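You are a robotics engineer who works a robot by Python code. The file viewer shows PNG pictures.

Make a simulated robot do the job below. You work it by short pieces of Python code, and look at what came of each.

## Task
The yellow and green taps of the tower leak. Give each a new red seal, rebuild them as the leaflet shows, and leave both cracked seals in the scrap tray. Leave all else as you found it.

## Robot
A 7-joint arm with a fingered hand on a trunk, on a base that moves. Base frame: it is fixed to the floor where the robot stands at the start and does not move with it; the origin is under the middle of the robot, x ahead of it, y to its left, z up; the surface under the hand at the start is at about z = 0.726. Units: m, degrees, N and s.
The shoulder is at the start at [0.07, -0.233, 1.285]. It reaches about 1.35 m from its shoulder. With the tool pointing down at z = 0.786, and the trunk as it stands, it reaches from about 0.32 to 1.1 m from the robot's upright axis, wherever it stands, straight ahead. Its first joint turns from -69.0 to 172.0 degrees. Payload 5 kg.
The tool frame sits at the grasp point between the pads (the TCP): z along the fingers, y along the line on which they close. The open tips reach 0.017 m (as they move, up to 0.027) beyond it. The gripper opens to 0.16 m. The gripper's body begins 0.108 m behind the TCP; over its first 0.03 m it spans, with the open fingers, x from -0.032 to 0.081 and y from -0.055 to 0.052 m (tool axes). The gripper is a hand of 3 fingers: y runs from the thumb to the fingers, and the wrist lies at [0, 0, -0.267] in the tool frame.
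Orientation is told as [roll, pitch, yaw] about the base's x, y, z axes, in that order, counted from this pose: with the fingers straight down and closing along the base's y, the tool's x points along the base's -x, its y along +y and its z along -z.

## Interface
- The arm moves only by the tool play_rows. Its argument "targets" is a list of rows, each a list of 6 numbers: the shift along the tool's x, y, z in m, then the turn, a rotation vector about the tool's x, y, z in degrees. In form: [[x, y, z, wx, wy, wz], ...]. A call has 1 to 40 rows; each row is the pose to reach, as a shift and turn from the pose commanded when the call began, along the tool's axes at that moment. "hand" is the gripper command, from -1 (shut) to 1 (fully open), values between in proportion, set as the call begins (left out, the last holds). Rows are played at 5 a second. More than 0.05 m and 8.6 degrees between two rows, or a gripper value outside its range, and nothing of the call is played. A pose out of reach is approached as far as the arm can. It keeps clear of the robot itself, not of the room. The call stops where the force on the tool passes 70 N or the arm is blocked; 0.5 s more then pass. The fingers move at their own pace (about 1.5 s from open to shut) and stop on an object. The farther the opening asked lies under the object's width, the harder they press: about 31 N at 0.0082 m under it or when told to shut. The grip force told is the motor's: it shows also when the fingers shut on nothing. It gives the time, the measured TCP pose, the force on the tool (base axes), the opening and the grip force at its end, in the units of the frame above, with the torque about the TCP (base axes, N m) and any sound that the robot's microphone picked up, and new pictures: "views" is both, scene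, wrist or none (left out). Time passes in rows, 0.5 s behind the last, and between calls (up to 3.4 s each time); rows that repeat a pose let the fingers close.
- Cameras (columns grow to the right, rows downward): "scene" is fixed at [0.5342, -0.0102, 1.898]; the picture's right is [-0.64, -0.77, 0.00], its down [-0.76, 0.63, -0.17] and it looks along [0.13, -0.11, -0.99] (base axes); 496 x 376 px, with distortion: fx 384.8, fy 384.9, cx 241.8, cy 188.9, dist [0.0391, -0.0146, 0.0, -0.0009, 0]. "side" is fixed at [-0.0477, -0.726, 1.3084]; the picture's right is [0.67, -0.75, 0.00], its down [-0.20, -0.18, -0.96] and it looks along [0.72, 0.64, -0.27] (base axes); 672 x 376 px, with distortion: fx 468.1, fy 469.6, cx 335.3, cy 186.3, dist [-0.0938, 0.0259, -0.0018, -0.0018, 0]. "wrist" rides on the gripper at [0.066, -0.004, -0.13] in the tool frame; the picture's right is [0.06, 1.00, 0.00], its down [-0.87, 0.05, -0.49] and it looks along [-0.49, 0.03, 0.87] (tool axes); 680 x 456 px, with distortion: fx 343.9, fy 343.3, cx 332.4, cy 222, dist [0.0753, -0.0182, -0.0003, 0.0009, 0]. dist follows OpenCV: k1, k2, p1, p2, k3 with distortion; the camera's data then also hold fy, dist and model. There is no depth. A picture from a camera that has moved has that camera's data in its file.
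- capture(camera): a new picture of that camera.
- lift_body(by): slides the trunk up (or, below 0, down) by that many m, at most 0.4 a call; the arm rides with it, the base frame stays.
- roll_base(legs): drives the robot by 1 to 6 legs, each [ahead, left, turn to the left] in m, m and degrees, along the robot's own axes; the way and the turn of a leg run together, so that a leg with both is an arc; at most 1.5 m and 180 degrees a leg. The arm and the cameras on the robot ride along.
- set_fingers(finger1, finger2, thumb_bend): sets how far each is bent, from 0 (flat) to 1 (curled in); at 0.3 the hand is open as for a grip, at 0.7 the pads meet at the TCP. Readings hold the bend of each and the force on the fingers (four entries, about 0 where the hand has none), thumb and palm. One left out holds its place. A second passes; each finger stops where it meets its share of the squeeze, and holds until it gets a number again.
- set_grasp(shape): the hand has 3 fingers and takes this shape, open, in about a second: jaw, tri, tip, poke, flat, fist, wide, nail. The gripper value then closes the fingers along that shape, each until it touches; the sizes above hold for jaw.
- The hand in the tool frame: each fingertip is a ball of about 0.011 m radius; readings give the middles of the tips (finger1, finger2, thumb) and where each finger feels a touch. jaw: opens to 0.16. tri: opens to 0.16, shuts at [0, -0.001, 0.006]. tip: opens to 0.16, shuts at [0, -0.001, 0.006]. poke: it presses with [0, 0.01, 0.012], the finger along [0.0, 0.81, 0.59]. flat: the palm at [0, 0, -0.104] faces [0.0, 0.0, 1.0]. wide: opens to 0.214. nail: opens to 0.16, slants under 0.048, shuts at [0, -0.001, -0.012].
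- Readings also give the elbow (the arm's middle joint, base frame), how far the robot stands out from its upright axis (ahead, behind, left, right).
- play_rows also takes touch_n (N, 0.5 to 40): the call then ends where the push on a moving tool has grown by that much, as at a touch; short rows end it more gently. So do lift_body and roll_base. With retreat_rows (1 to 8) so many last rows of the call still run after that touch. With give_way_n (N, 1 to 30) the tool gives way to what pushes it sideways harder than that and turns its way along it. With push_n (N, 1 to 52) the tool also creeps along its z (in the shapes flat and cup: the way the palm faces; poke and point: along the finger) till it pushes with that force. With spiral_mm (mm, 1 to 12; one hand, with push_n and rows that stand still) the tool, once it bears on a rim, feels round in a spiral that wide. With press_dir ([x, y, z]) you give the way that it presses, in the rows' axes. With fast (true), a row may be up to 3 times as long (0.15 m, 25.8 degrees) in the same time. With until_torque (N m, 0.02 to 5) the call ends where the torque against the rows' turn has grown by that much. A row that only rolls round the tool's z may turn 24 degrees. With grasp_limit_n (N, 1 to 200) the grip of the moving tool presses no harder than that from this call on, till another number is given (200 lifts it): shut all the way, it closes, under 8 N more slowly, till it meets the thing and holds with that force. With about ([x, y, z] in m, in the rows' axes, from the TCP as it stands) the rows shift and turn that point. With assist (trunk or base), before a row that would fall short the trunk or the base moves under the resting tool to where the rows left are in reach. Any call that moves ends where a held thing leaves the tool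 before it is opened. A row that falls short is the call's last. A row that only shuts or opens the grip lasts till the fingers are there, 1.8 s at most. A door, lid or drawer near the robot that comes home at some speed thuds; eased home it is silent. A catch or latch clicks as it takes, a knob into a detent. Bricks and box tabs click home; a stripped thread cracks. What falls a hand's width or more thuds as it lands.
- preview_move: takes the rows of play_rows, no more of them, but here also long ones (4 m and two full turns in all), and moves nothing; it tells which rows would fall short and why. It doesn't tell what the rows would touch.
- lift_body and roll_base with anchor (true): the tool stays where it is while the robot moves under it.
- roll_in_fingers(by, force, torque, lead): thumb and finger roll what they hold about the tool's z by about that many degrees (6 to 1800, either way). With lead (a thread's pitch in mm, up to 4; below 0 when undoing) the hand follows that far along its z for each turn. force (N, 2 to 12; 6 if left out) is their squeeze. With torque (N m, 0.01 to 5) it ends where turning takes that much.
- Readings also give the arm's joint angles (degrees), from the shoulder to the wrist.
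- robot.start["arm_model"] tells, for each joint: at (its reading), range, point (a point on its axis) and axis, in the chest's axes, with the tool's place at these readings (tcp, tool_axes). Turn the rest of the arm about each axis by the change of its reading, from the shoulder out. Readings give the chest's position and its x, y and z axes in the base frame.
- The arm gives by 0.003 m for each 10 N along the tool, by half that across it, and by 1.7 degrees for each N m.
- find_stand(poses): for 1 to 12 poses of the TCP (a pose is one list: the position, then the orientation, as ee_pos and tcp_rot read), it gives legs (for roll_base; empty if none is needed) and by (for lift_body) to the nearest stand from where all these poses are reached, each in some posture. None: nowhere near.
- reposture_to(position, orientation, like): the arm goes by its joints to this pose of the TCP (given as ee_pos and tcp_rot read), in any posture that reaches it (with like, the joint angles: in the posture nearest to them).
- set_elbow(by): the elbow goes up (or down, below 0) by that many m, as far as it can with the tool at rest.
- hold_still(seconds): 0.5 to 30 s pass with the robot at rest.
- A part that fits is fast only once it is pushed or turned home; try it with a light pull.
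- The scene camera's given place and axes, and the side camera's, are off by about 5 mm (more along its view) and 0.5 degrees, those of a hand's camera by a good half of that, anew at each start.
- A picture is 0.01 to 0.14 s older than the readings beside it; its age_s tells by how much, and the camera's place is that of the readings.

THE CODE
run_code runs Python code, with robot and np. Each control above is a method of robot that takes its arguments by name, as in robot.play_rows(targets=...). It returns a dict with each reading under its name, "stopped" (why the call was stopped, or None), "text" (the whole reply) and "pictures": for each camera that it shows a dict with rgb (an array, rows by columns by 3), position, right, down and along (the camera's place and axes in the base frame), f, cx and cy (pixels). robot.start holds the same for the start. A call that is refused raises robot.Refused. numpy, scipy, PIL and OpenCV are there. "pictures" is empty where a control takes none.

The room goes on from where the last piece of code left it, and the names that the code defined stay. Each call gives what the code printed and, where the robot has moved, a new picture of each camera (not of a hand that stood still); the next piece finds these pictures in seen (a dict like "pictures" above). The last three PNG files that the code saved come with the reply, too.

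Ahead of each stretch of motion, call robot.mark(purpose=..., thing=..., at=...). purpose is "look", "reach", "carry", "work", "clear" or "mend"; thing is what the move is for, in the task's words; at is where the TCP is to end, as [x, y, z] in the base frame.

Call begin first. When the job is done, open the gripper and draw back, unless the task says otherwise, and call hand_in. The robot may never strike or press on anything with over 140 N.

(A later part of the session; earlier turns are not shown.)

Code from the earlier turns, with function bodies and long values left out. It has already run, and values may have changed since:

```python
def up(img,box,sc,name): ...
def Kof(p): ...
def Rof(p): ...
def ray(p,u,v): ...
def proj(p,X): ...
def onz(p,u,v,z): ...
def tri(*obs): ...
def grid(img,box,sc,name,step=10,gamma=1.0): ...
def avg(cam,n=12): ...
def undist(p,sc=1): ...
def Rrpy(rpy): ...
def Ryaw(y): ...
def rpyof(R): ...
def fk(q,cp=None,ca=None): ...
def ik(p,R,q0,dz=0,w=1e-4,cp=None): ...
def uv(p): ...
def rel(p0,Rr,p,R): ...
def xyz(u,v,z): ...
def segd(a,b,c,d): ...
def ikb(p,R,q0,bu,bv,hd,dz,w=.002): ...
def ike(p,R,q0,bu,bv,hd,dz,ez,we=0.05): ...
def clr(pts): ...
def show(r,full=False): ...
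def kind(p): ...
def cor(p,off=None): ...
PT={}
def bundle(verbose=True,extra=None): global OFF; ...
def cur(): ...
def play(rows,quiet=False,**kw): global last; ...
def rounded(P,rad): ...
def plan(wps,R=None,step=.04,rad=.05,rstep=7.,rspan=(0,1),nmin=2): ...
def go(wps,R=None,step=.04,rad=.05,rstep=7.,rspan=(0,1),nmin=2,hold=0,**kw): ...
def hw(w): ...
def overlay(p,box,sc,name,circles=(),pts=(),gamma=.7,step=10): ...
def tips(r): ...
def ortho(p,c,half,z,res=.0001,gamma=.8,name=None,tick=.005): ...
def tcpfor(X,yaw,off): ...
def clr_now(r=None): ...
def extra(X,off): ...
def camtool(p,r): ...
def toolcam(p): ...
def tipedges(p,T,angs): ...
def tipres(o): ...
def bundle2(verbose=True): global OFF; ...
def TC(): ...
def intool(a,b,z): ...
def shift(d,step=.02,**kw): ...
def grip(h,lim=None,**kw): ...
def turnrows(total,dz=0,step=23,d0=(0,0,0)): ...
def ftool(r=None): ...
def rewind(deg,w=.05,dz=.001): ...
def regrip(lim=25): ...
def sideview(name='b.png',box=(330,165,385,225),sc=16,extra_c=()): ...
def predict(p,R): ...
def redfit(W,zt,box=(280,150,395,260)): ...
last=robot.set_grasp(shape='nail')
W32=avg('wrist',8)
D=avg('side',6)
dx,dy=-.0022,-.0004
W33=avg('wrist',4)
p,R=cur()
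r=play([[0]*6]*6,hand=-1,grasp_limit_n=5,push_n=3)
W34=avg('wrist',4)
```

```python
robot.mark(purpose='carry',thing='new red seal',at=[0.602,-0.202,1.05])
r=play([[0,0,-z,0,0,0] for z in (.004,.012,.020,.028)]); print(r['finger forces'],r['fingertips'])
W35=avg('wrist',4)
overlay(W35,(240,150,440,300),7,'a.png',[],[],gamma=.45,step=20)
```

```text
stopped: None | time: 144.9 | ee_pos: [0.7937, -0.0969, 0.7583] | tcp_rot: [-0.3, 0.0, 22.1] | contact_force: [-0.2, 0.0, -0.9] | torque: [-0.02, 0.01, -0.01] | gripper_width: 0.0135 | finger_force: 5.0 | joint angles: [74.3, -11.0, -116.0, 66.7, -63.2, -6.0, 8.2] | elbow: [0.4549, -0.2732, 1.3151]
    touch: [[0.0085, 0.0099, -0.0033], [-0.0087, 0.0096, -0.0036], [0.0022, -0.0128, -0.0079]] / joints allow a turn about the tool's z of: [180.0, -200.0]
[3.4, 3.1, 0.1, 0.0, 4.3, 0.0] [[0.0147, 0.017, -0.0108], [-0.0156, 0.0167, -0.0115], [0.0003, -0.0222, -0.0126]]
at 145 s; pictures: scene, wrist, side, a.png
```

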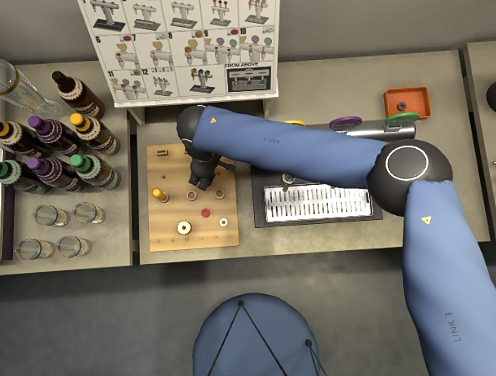

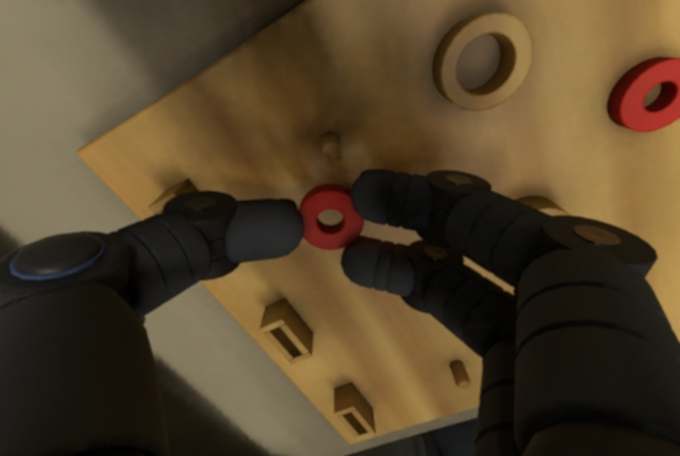

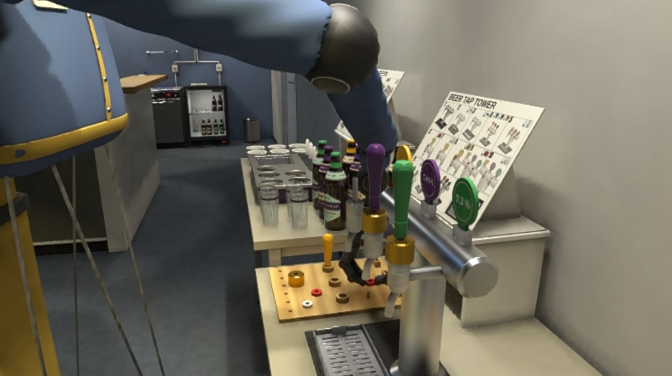

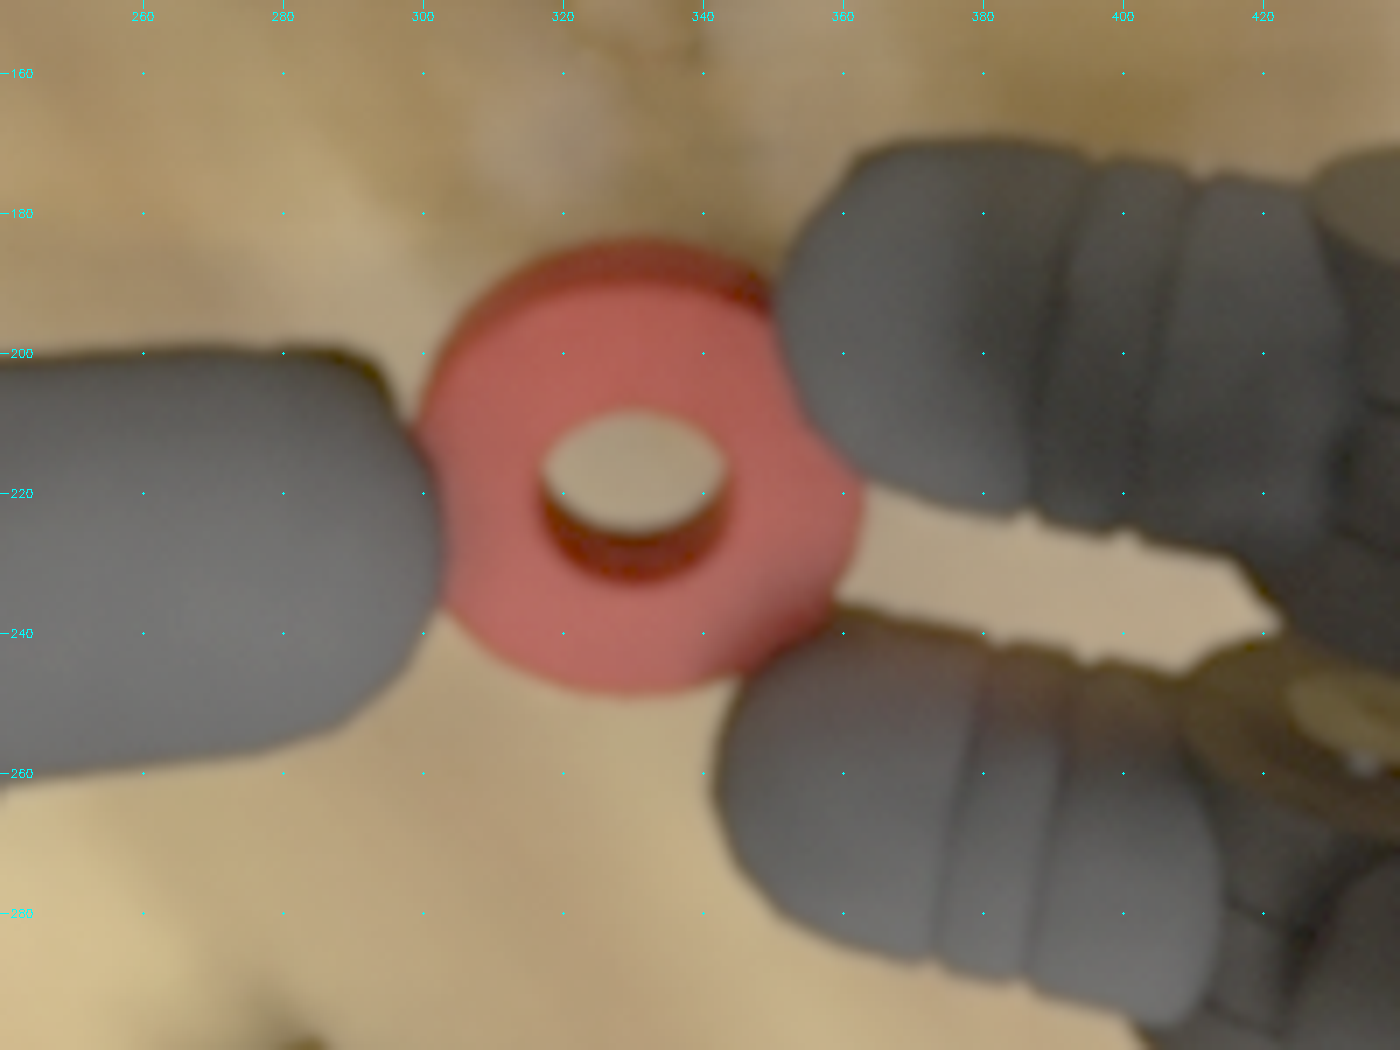

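```python
so=intool(330.2,220.8,-.0085); print(so)
p,R=cur(); 
YS=np.array([0.6003,-0.2010,1.0867])
t=tcpfor([YS[0],YS[1],1.098],-36,[so[0],so[1],0])
r=go([p+[0,0,.15],xyz(.61,.37,1.135),t+[0,0,.035],t],-36,rad=[.08,.08,.03],step=.04,rspan=(.1,.75)); print(clr_now(),r['finger forces'])
W36=avg('wrist',4); overlay(W36,(270,130,400,270),8,'a.png',[],[YS],gamma=.55)
D36=sideview(box=(330,150,385,215))
```

```text
[ 0.0016 -0.001  -0.0085]
stopped: None | time: 149.3 | ee_pos: [0.5997, -0.2002, 1.0974] | tcp_rot: [-0.2, 0.0, -36.1] | contact_force: [0.5, 0.4, -0.9] | torque: [0.02, 0.05, 0.0] | gripper_width: 0.0135 | finger_force: 4.1 | joint angles: [106.0, 13.4, -112.1, 113.4, -67.6, 7.0, 84.8] | elbow: [0.2897, -0.4404, 1.6195]
    touch: [[0.0101, 0.0095, -0.0022], [-0.0085, 0.0092, -0.0032], [0.002, -0.0145, -0.0069]] / joints allow a turn about the tool's z of: [90.0, -270.0]
(0.318, array([ 0.495, -0.184,  1.619]), array([0.588, 0.2  , 1.46 ])) [3.5, 3.3, 0.1, 0.0, 4.2, 0.0]
at 149 s; pictures: scene, wrist, side, a.png, b.png
```

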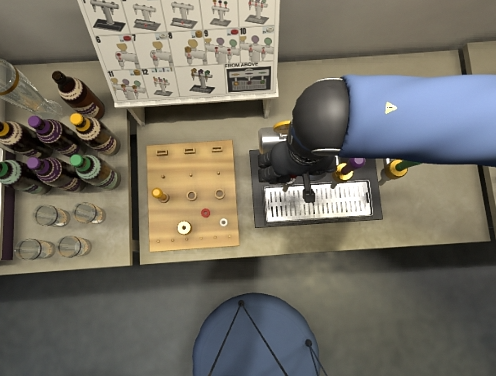

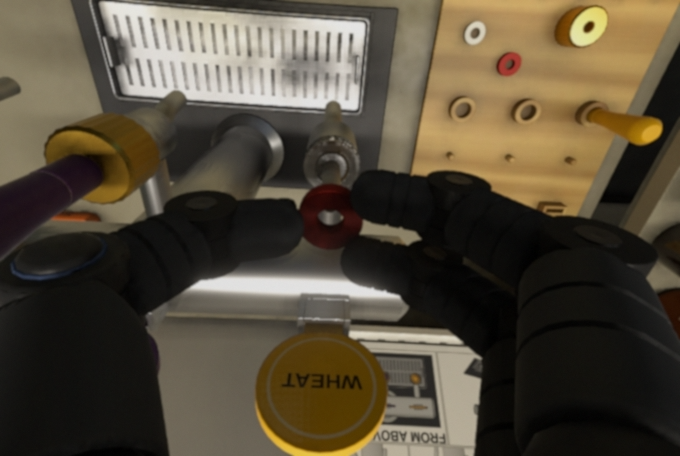

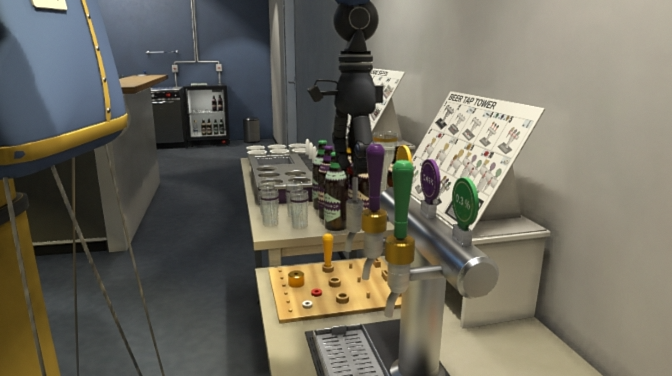

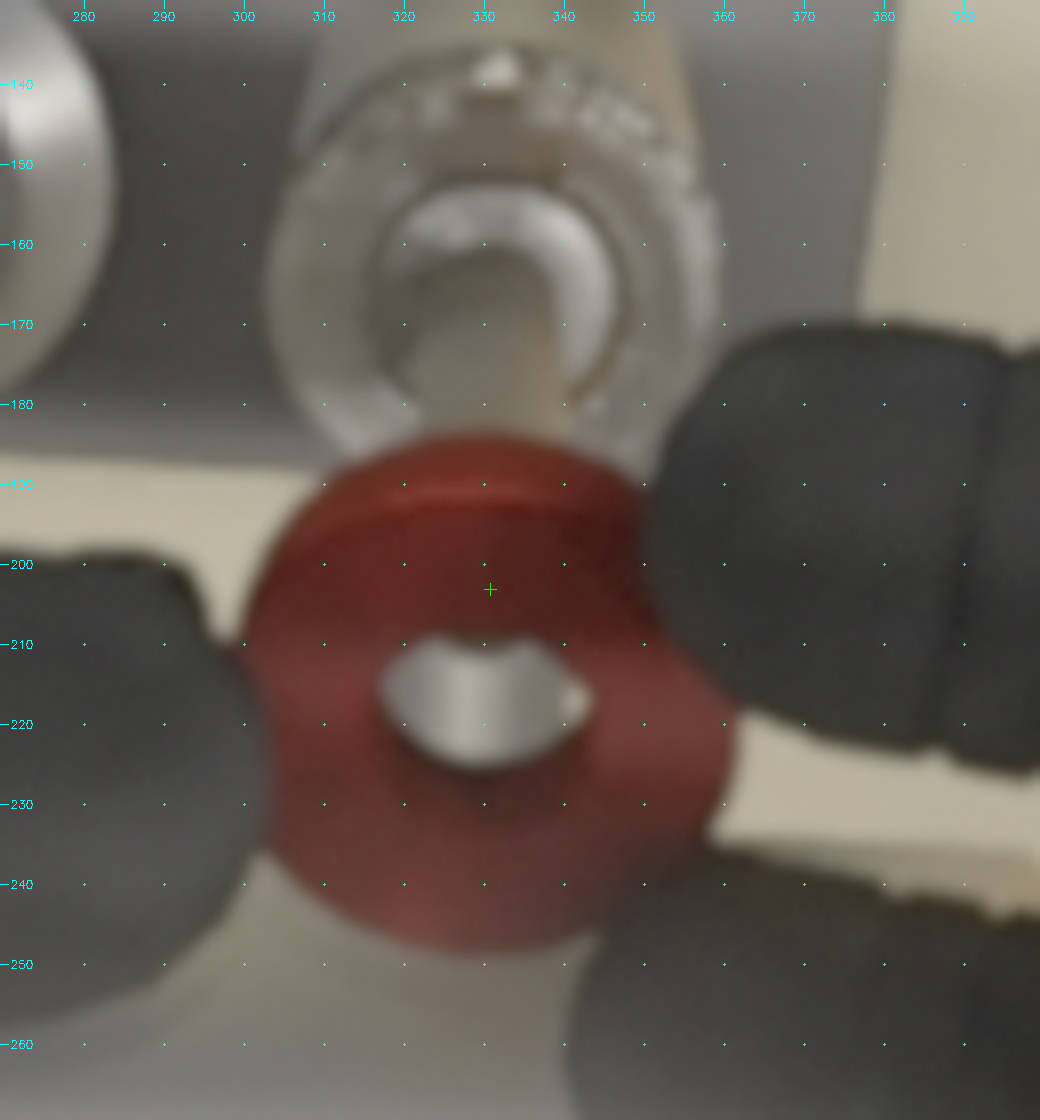

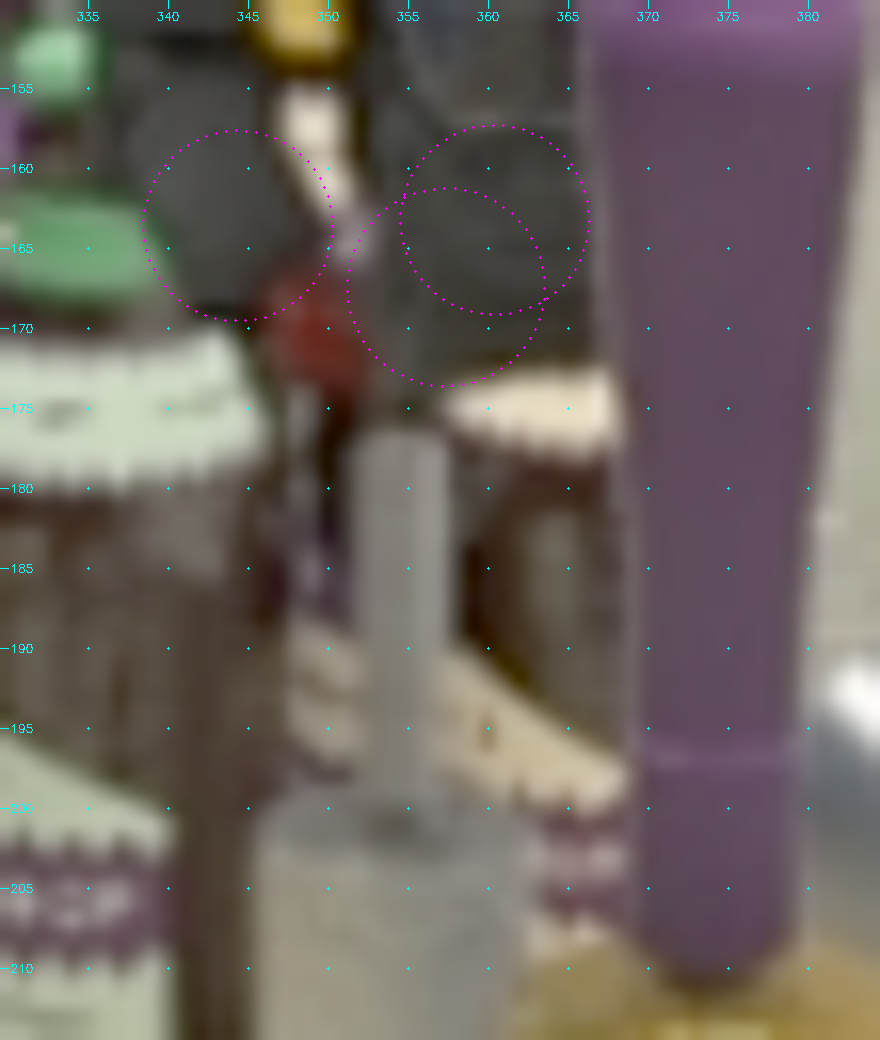

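```python
p,R=cur()
st=intool(330.5,202.7,p[2]-1.0867); bd=intool(331.3,168.5,p[2]-1.042); so=intool(330,220.3,-.0085); print(st,bd,so)
d=(st+bd)/2-so; print(d)
r=play([[d[0],d[1],z,0,0,0] for z in (.003,.006,.009,.012,.015,.018,.021,.024)],touch_n=1.5); print(r['finger forces'])
W37=avg('wrist',4); overlay(W37,(270,130,400,270),8,'a.png',[],[],gamma=.55)
```

```text
[ 0.0002 -0.0008  0.0107] [-0.0004 -0.0004  0.0554] [ 0.0018 -0.0011 -0.0085]
[-0.0019  0.0005  0.0415]
stopped: stopped in row 6: the force on the tool changed by as much as was asked; the commanded pose now lies on the row's line, as far along as the tool got | time: 150.9 | ee_pos: [0.6031, -0.2007, 1.0868] | tcp_rot: [-0.2, 0.0, -36.1] | contact_force: [-0.1, 0.0, -0.6] | torque: [-0.01, 0.0, 0.03] | gripper_width: 0.0139 | finger_force: 4.4 | joint angles: [105.2, 13.1, -112.4, 112.8, -67.5, 6.3, 84.5] | elbow: [0.2908, -0.441, 1.608]
    touch: [[0.0084, 0.0096, -0.0016], [-0.0089, 0.0088, -0.0034], [0.0023, -0.0134, -0.0076]] / joints allow a turn about the tool's z of: [90.0, -270.0]
[3.7, 3.2, 0.0, 0.0, 4.6, 0.1]
at 151 s; pictures: scene, wrist, side, a.png
```

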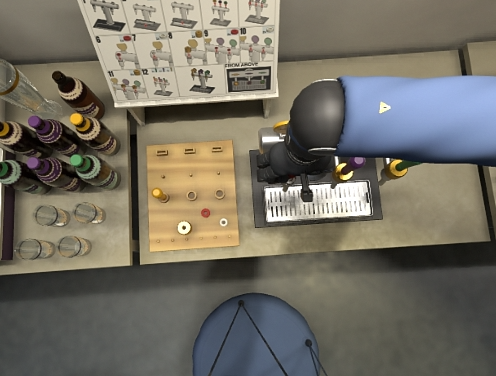

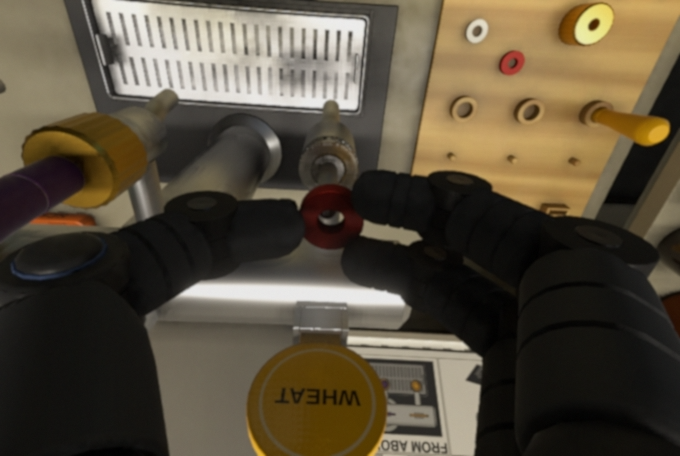

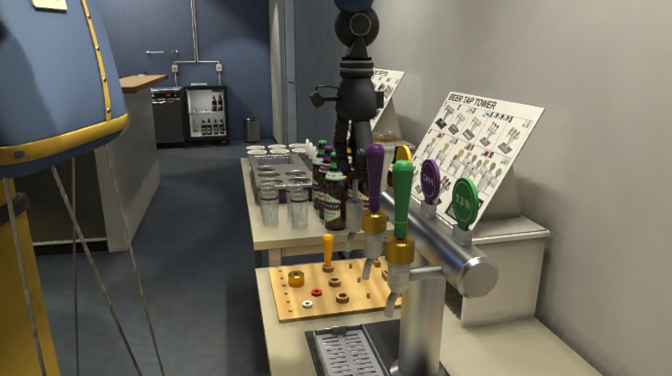

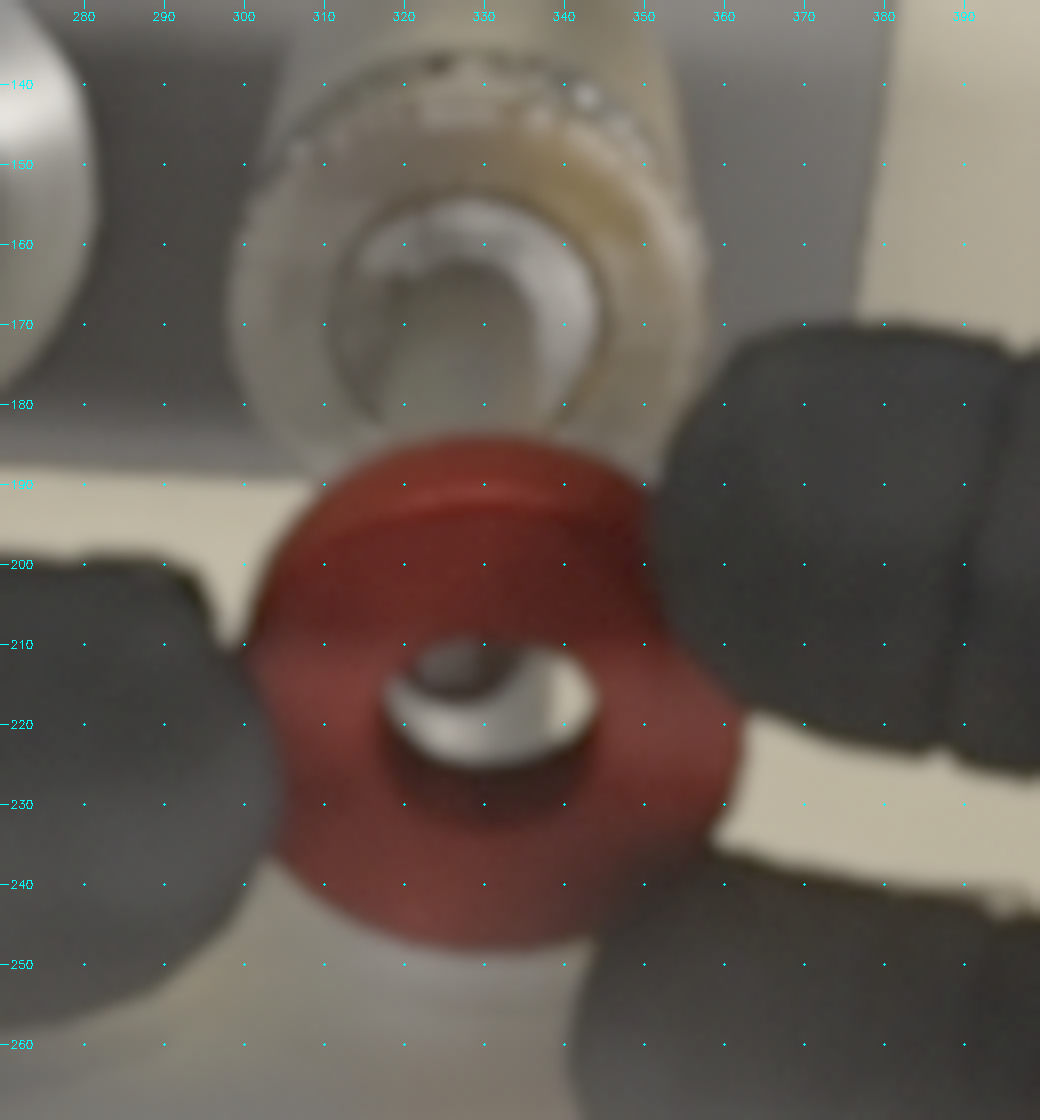

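```python
p,R=cur()
st=intool(326.7,208.7,p[2]-1.0872); bd=intool(327.7,170,p[2]-1.042); so=intool(330.5,220.5,-.0085); print(st,bd,so,intool(330.5,213.8,-.002))
d=(st+bd)/2-so; print(d)
r=play([[d[0],d[1],z,0,0,0] for z in (-.0005,-.0005,.002,.005,.008,.011,.014)],touch_n=1.5); print(r['finger forces'])
W38=avg('wrist',4); overlay(W38,(270,130,400,270),8,'a.png',[],[],gamma=.55)
```

```text
[ 0.0028 -0.0026 -0.0004] [ 0.0026 -0.0025  0.0448] [ 0.0017 -0.0009 -0.0085] [ 0.0013 -0.0009 -0.002 ]
[ 0.0009 -0.0017  0.0307]
stopped: None | time: 152.7 | ee_pos: [0.6034, -0.1999, 1.0715] | tcp_rot: [-0.2, 0.0, -36.1] | contact_force: [0.6, 0.0, 1.0] | torque: [0.0, 0.02, 0.02] | gripper_width: 0.0139 | finger_force: 5.2 | joint angles: [104.0, 13.0, -112.9, 112.4, -67.1, 5.1, 84.2] | elbow: [0.2939, -0.4399, 1.5979]
    touch: [[0.0092, 0.0099, -0.0016], [-0.0086, 0.0083, -0.0031], [0.0022, -0.0132, -0.0067]] / joints allow a turn about the tool's z of: [90.0, -260.0]
[3.7, 3.2, 0.0, 0.0, 4.6, 0.0]
at 153 s; pictures: scene, wrist, side, a.png
```

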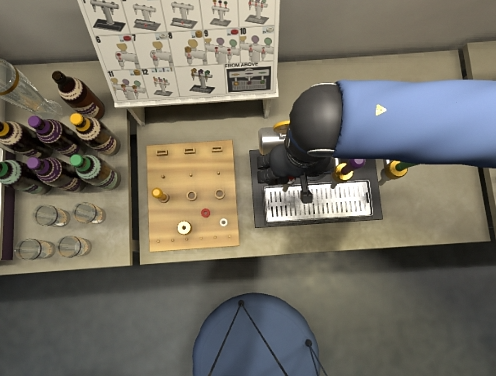

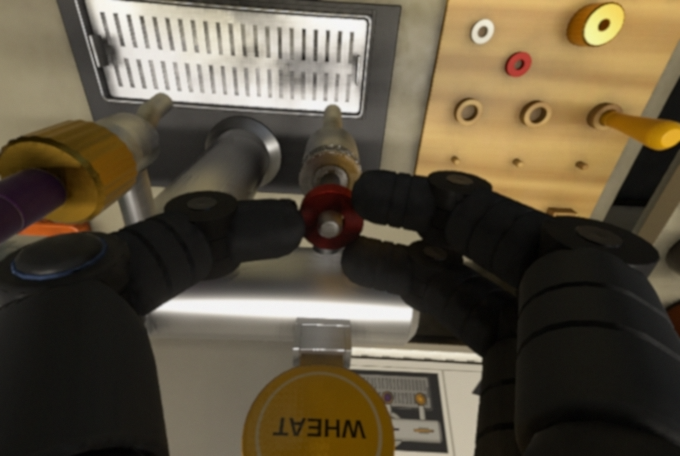

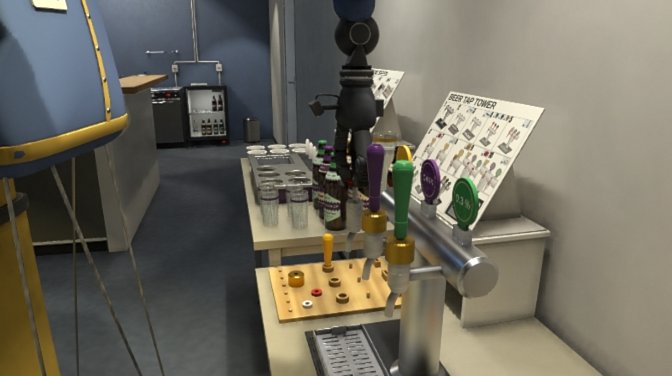

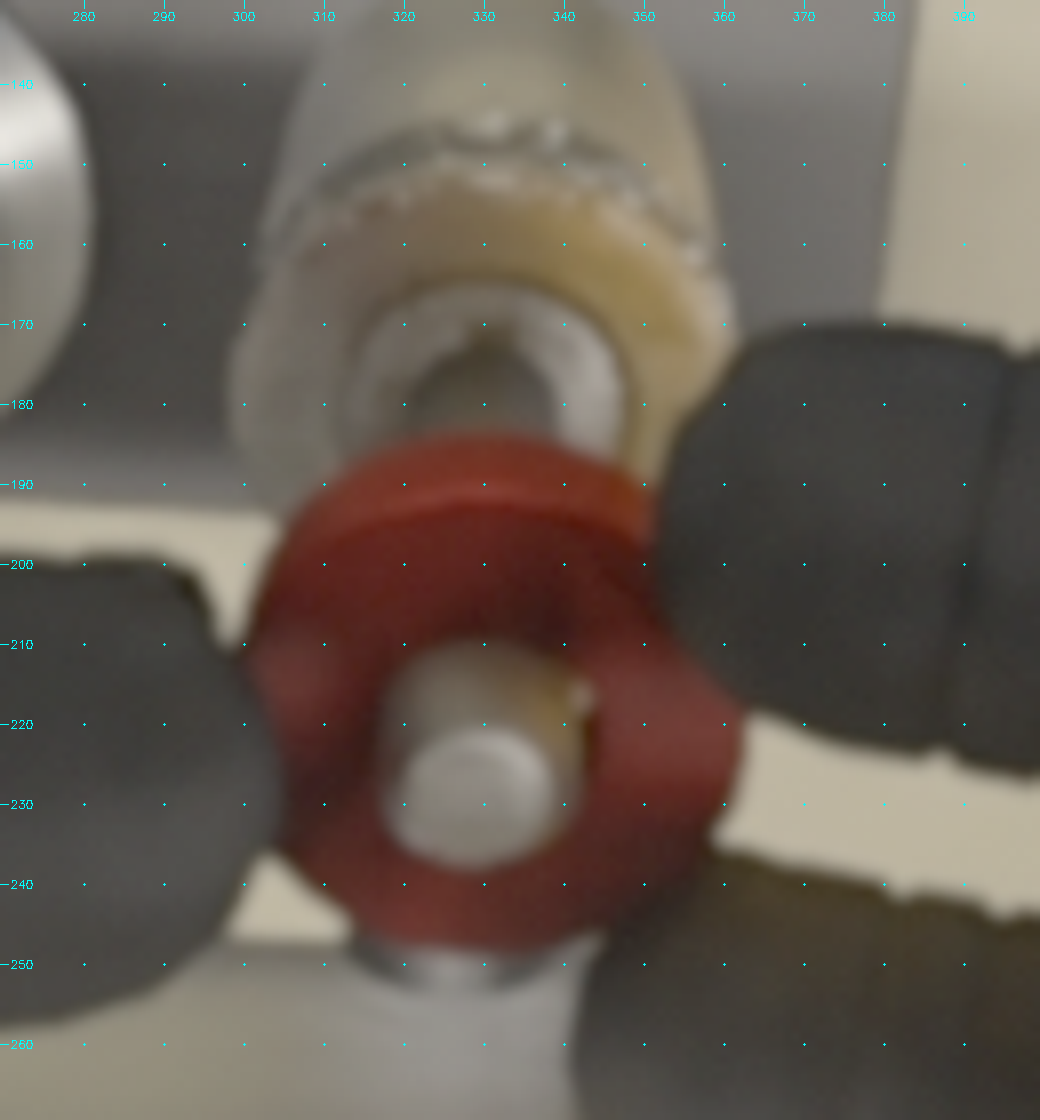

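```python
r=play([[0,-.0003,z,0,0,0] for z in (.005,.010,.015,.020,.025,.029,.032,.035,.038)],touch_n=2.5); print(r['finger forces'])
W39=avg('wrist',4); overlay(W39,(270,150,400,300),7,'a.png',[],[],gamma=.55)
D39=sideview(box=(330,165,385,225))
```

```text
stopped: stopped in row 9: the force on the tool changed by as much as was asked; the commanded pose now lies on the row's line, as far along as the tool got | time: 155.0 | ee_pos: [0.6011, -0.2007, 1.0399] | tcp_rot: [-0.2, 0.0, -36.1] | contact_force: [-0.3, 0.8, 0.9] | torque: [-0.02, 0.0, 0.0] | gripper_width: 0.0144 | finger_force: 4.8 | joint angles: [101.5, 12.8, -114.1, 111.5, -66.4, 2.5, 83.4] | elbow: [0.3008, -0.4433, 1.5729]
    touch: [[0.0087, 0.0105, -0.0017], [-0.0089, 0.009, -0.0027], [0.0021, -0.013, -0.0084]] / joints allow a turn about the tool's z of: [90.0, -260.0]
[4.3, 4.1, 0.0, 0.1, 5.7, 0.1]
at 155 s; pictures: scene, wrist, side, a.png, b.png
```

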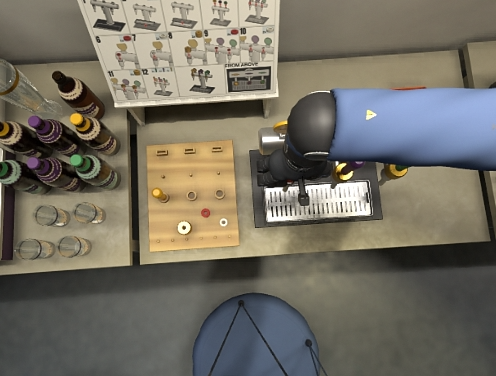

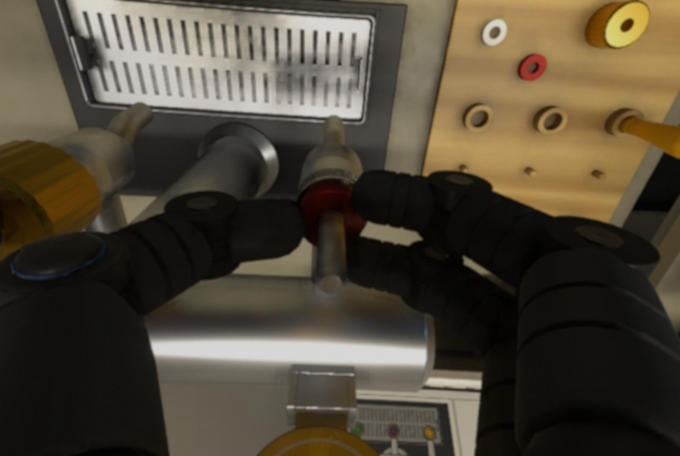

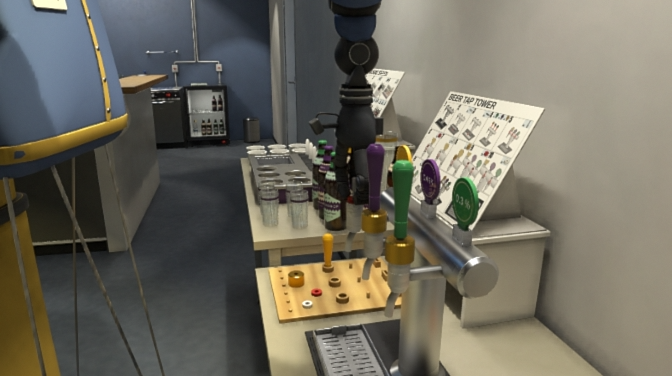

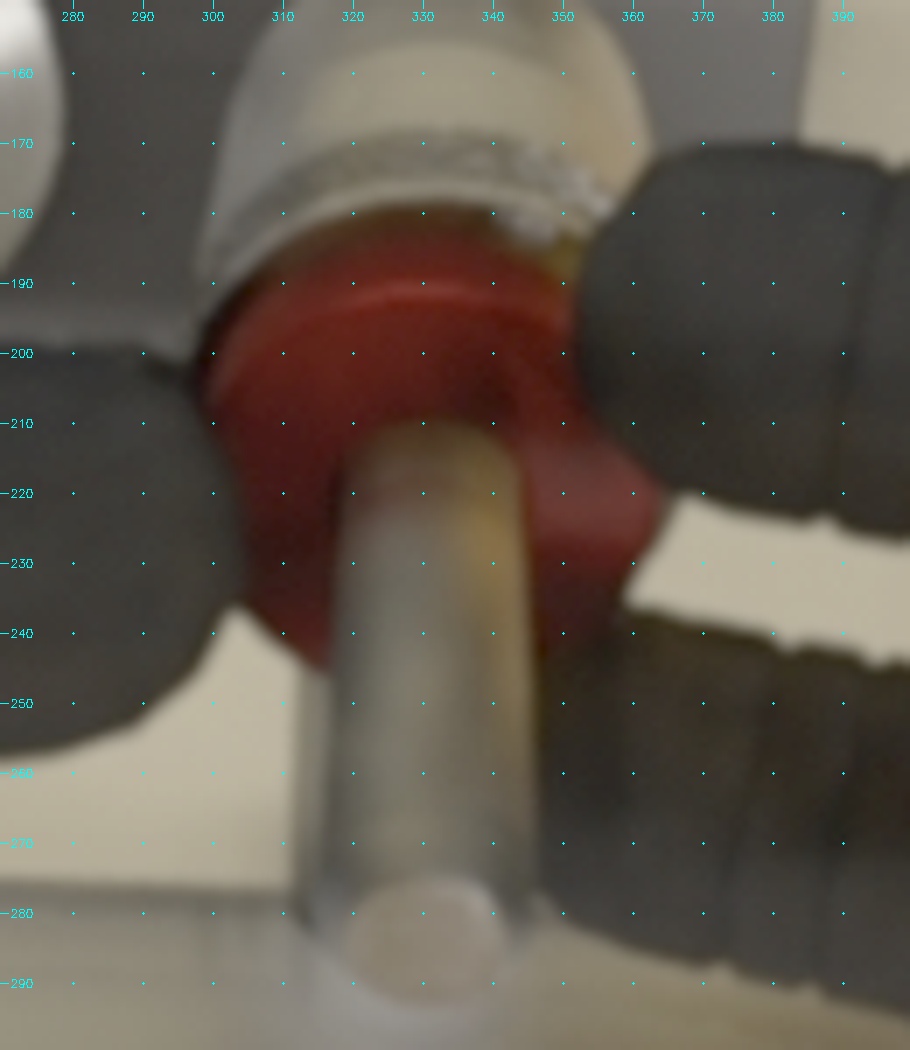

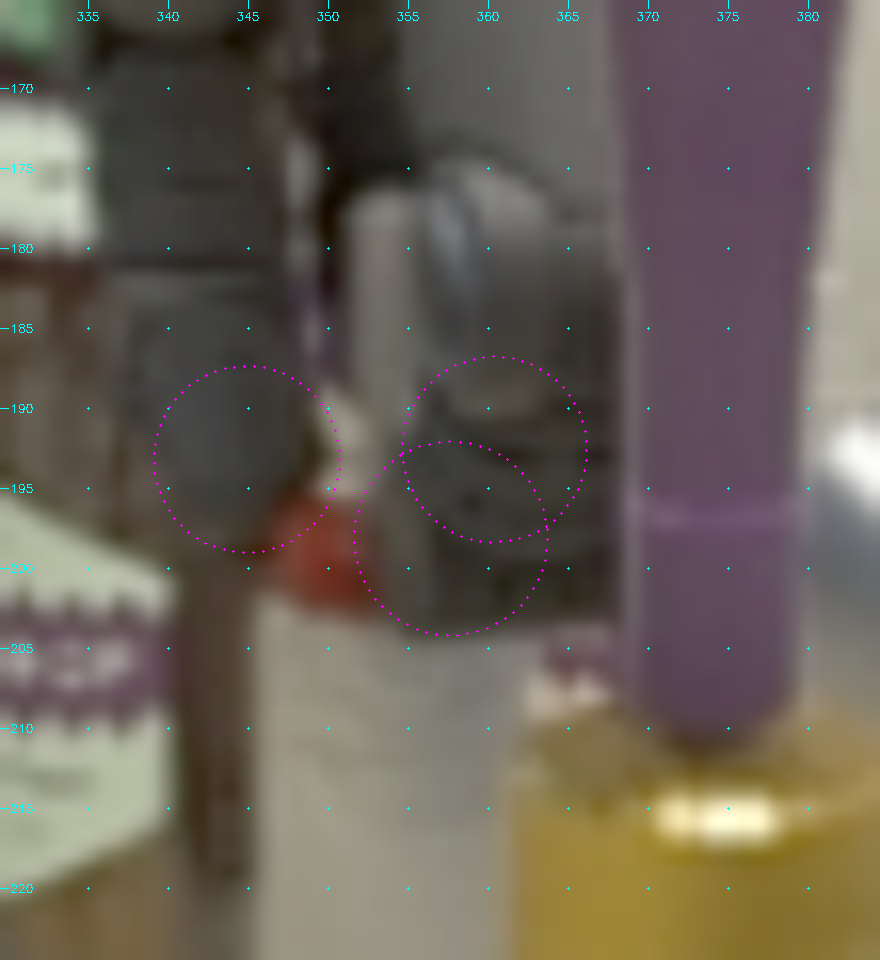

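```python
YSEAT=last
robot.mark(purpose='clear',thing='new red seal',at=[0.601,-0.2,1.11])
r=play([[0]*6],hand=hw(.033),quiet=True)
p,R=cur()
r=go([p+[0,0,.07]],step=.03,quiet=True)
W40=avg('wrist',3); D40=sideview()
p,R=cur()
wY=PT['washerY']; t=np.array([wY[0],wY[1],.765])
robot.mark(purpose='reach',thing='yellow tap washer',at=[float(t[0]),float(t[1]),0.732])
r=go([xyz(.555,.36,1.125),t+[0,0,.17],t],-15,rad=[.07,.08],step=.045,rspan=(.2,.9)); print(clr_now())
W41=avg('wrist',3)
a=np.hstack([W40['rgb'][110:250,270:400],W41['rgb'][110:250,270:400]]); grid(W41['rgb'],(280,140,390,240),9,'a.png',10,.7)
grid(W40['rgb'],(280,110,390,220),6,'c.png',10,.6)
```

```text
stopped: None | time: 161.7 | ee_pos: [0.6477, -0.0261, 0.7656] | tcp_rot: [0.4, -0.1, -15.1] | contact_force: [-0.7, 0.0, 0.4] | torque: [0.0, -0.02, -0.01] | gripper_width: 0.0327 | finger_force: 0.0 | joint angles: [80.2, -6.9, -124.9, 93.7, -56.5, -12.1, 65.6] | elbow: [0.4419, -0.3203, 1.3614]
    joints allow a turn about the tool's z of: [120.0, -250.0]
(0.134, array([0.545, 0.005, 1.363]), array([0.556, 0.359, 1.127]))
at 162 s; pictures: scene, wrist, side, b.png, a.png, c.png
```

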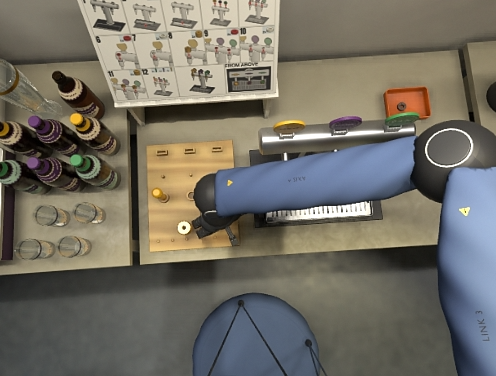

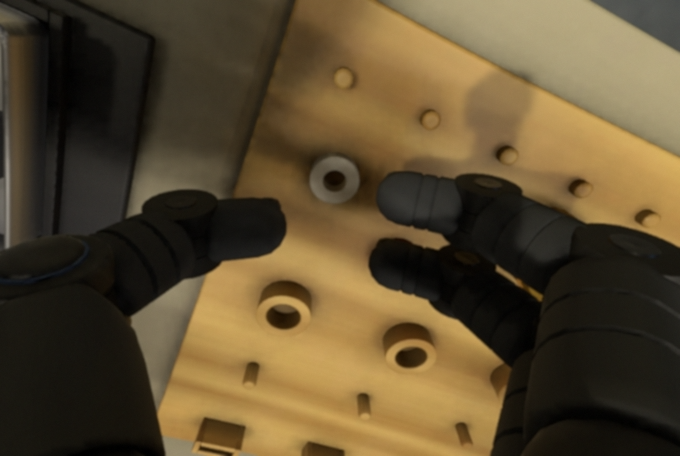

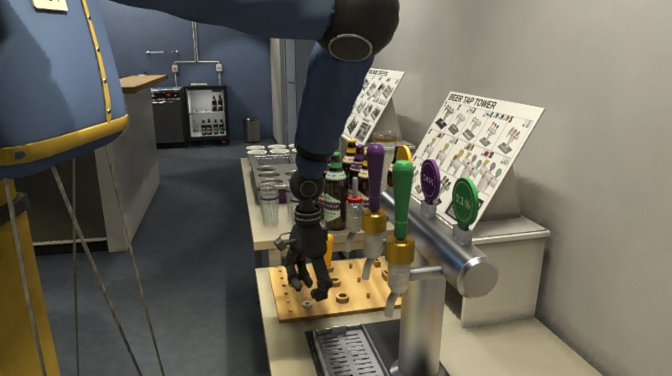

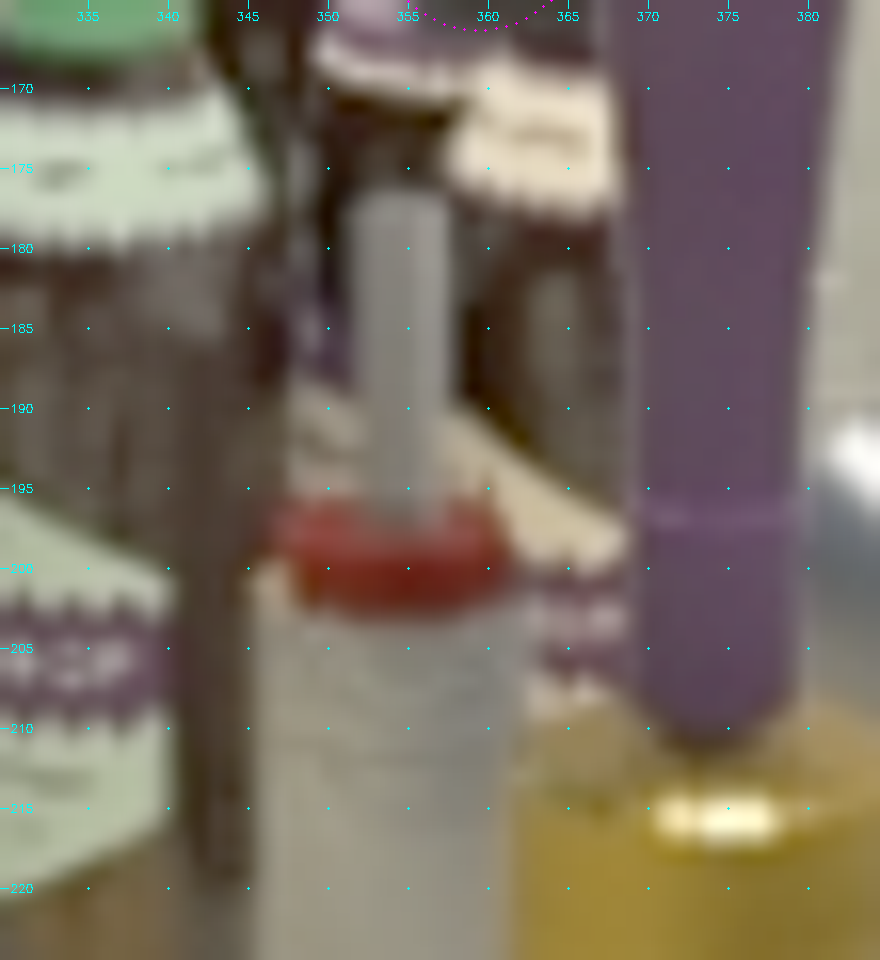

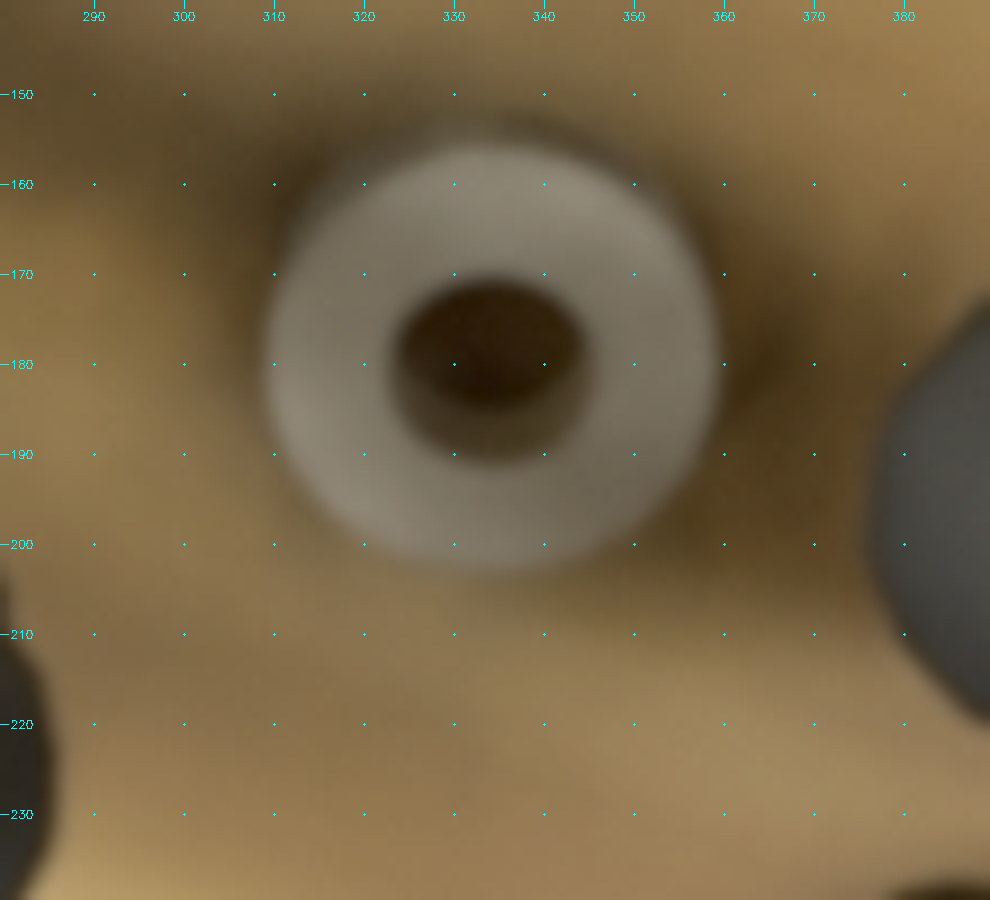

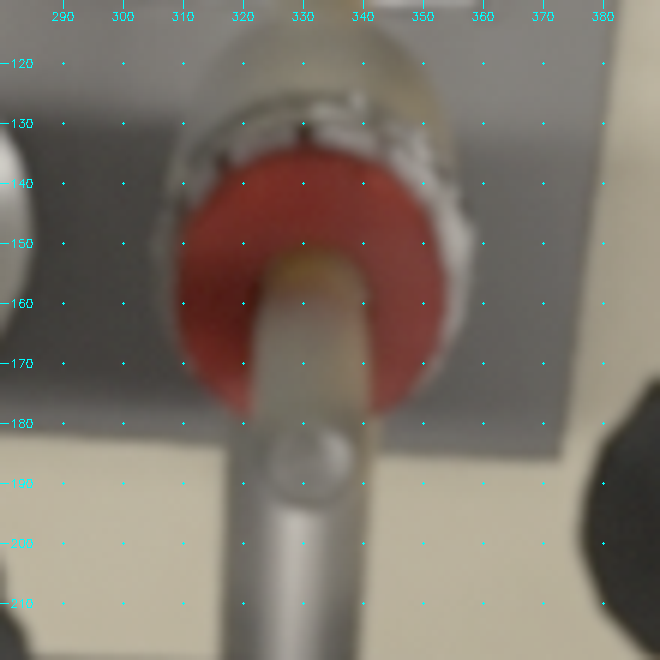

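```python
p,R=cur(); c=intool(334.4,180.7,p[2]-.7415); print(c, R.T@(PT['seal2']-p))
dx,dy=c[0],c[1]-.0003
r=play([[dx*.7,dy*.7,.008,0,0,0],[dx,dy,.019,0,0,0],[dx,dy,.025,0,0,0]],quiet=True)
r=play([[0,0,z,0,0,0] for z in (.004,.008,.011,.014)],touch_n=3); print(clr_now(),r['finger forces'],r['fingertips'])
W42=avg('wrist',3); grid(W42['rgb'],(260,160,410,290),7,'a.png',10,.6)
```

```text
[0.0054 0.0007 0.0241] [-0.0429  0.0374  0.0248]
stopped: stopped in row 4: the force on the tool changed by as much as was asked; the commanded pose now lies on the row's line, as far along as the tool got | time: 164.0 | ee_pos: [0.6412, -0.0223, 0.7308] | tcp_rot: [0.4, -0.1, -15.1] | contact_force: [-0.1, 0.0, 0.9] | torque: [-0.03, -0.02, 0.01] | gripper_width: 0.0333 | finger_force: 0.0 | joint angles: [75.5, -6.0, -123.8, 90.9, -57.6, -15.2, 62.4] | elbow: [0.4284, -0.318, 1.3184]
    touch: [[0.0206, 0.02, -0.0012], -, -] / joints allow a turn about the tool's z of: [120.0, -250.0]
(0.105, array([ 0.534, -0.001,  1.317]), array([0.554, 0.358, 1.089])) [0.4, 0.1, 0.1, 0.0, 0.3, 0.0] [[0.0153, 0.0272, -0.0114], [-0.0148, 0.0276, -0.0113], [0.0003, -0.0285, -0.0132]]
at 164 s; pictures: scene, wrist, side, a.png
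```

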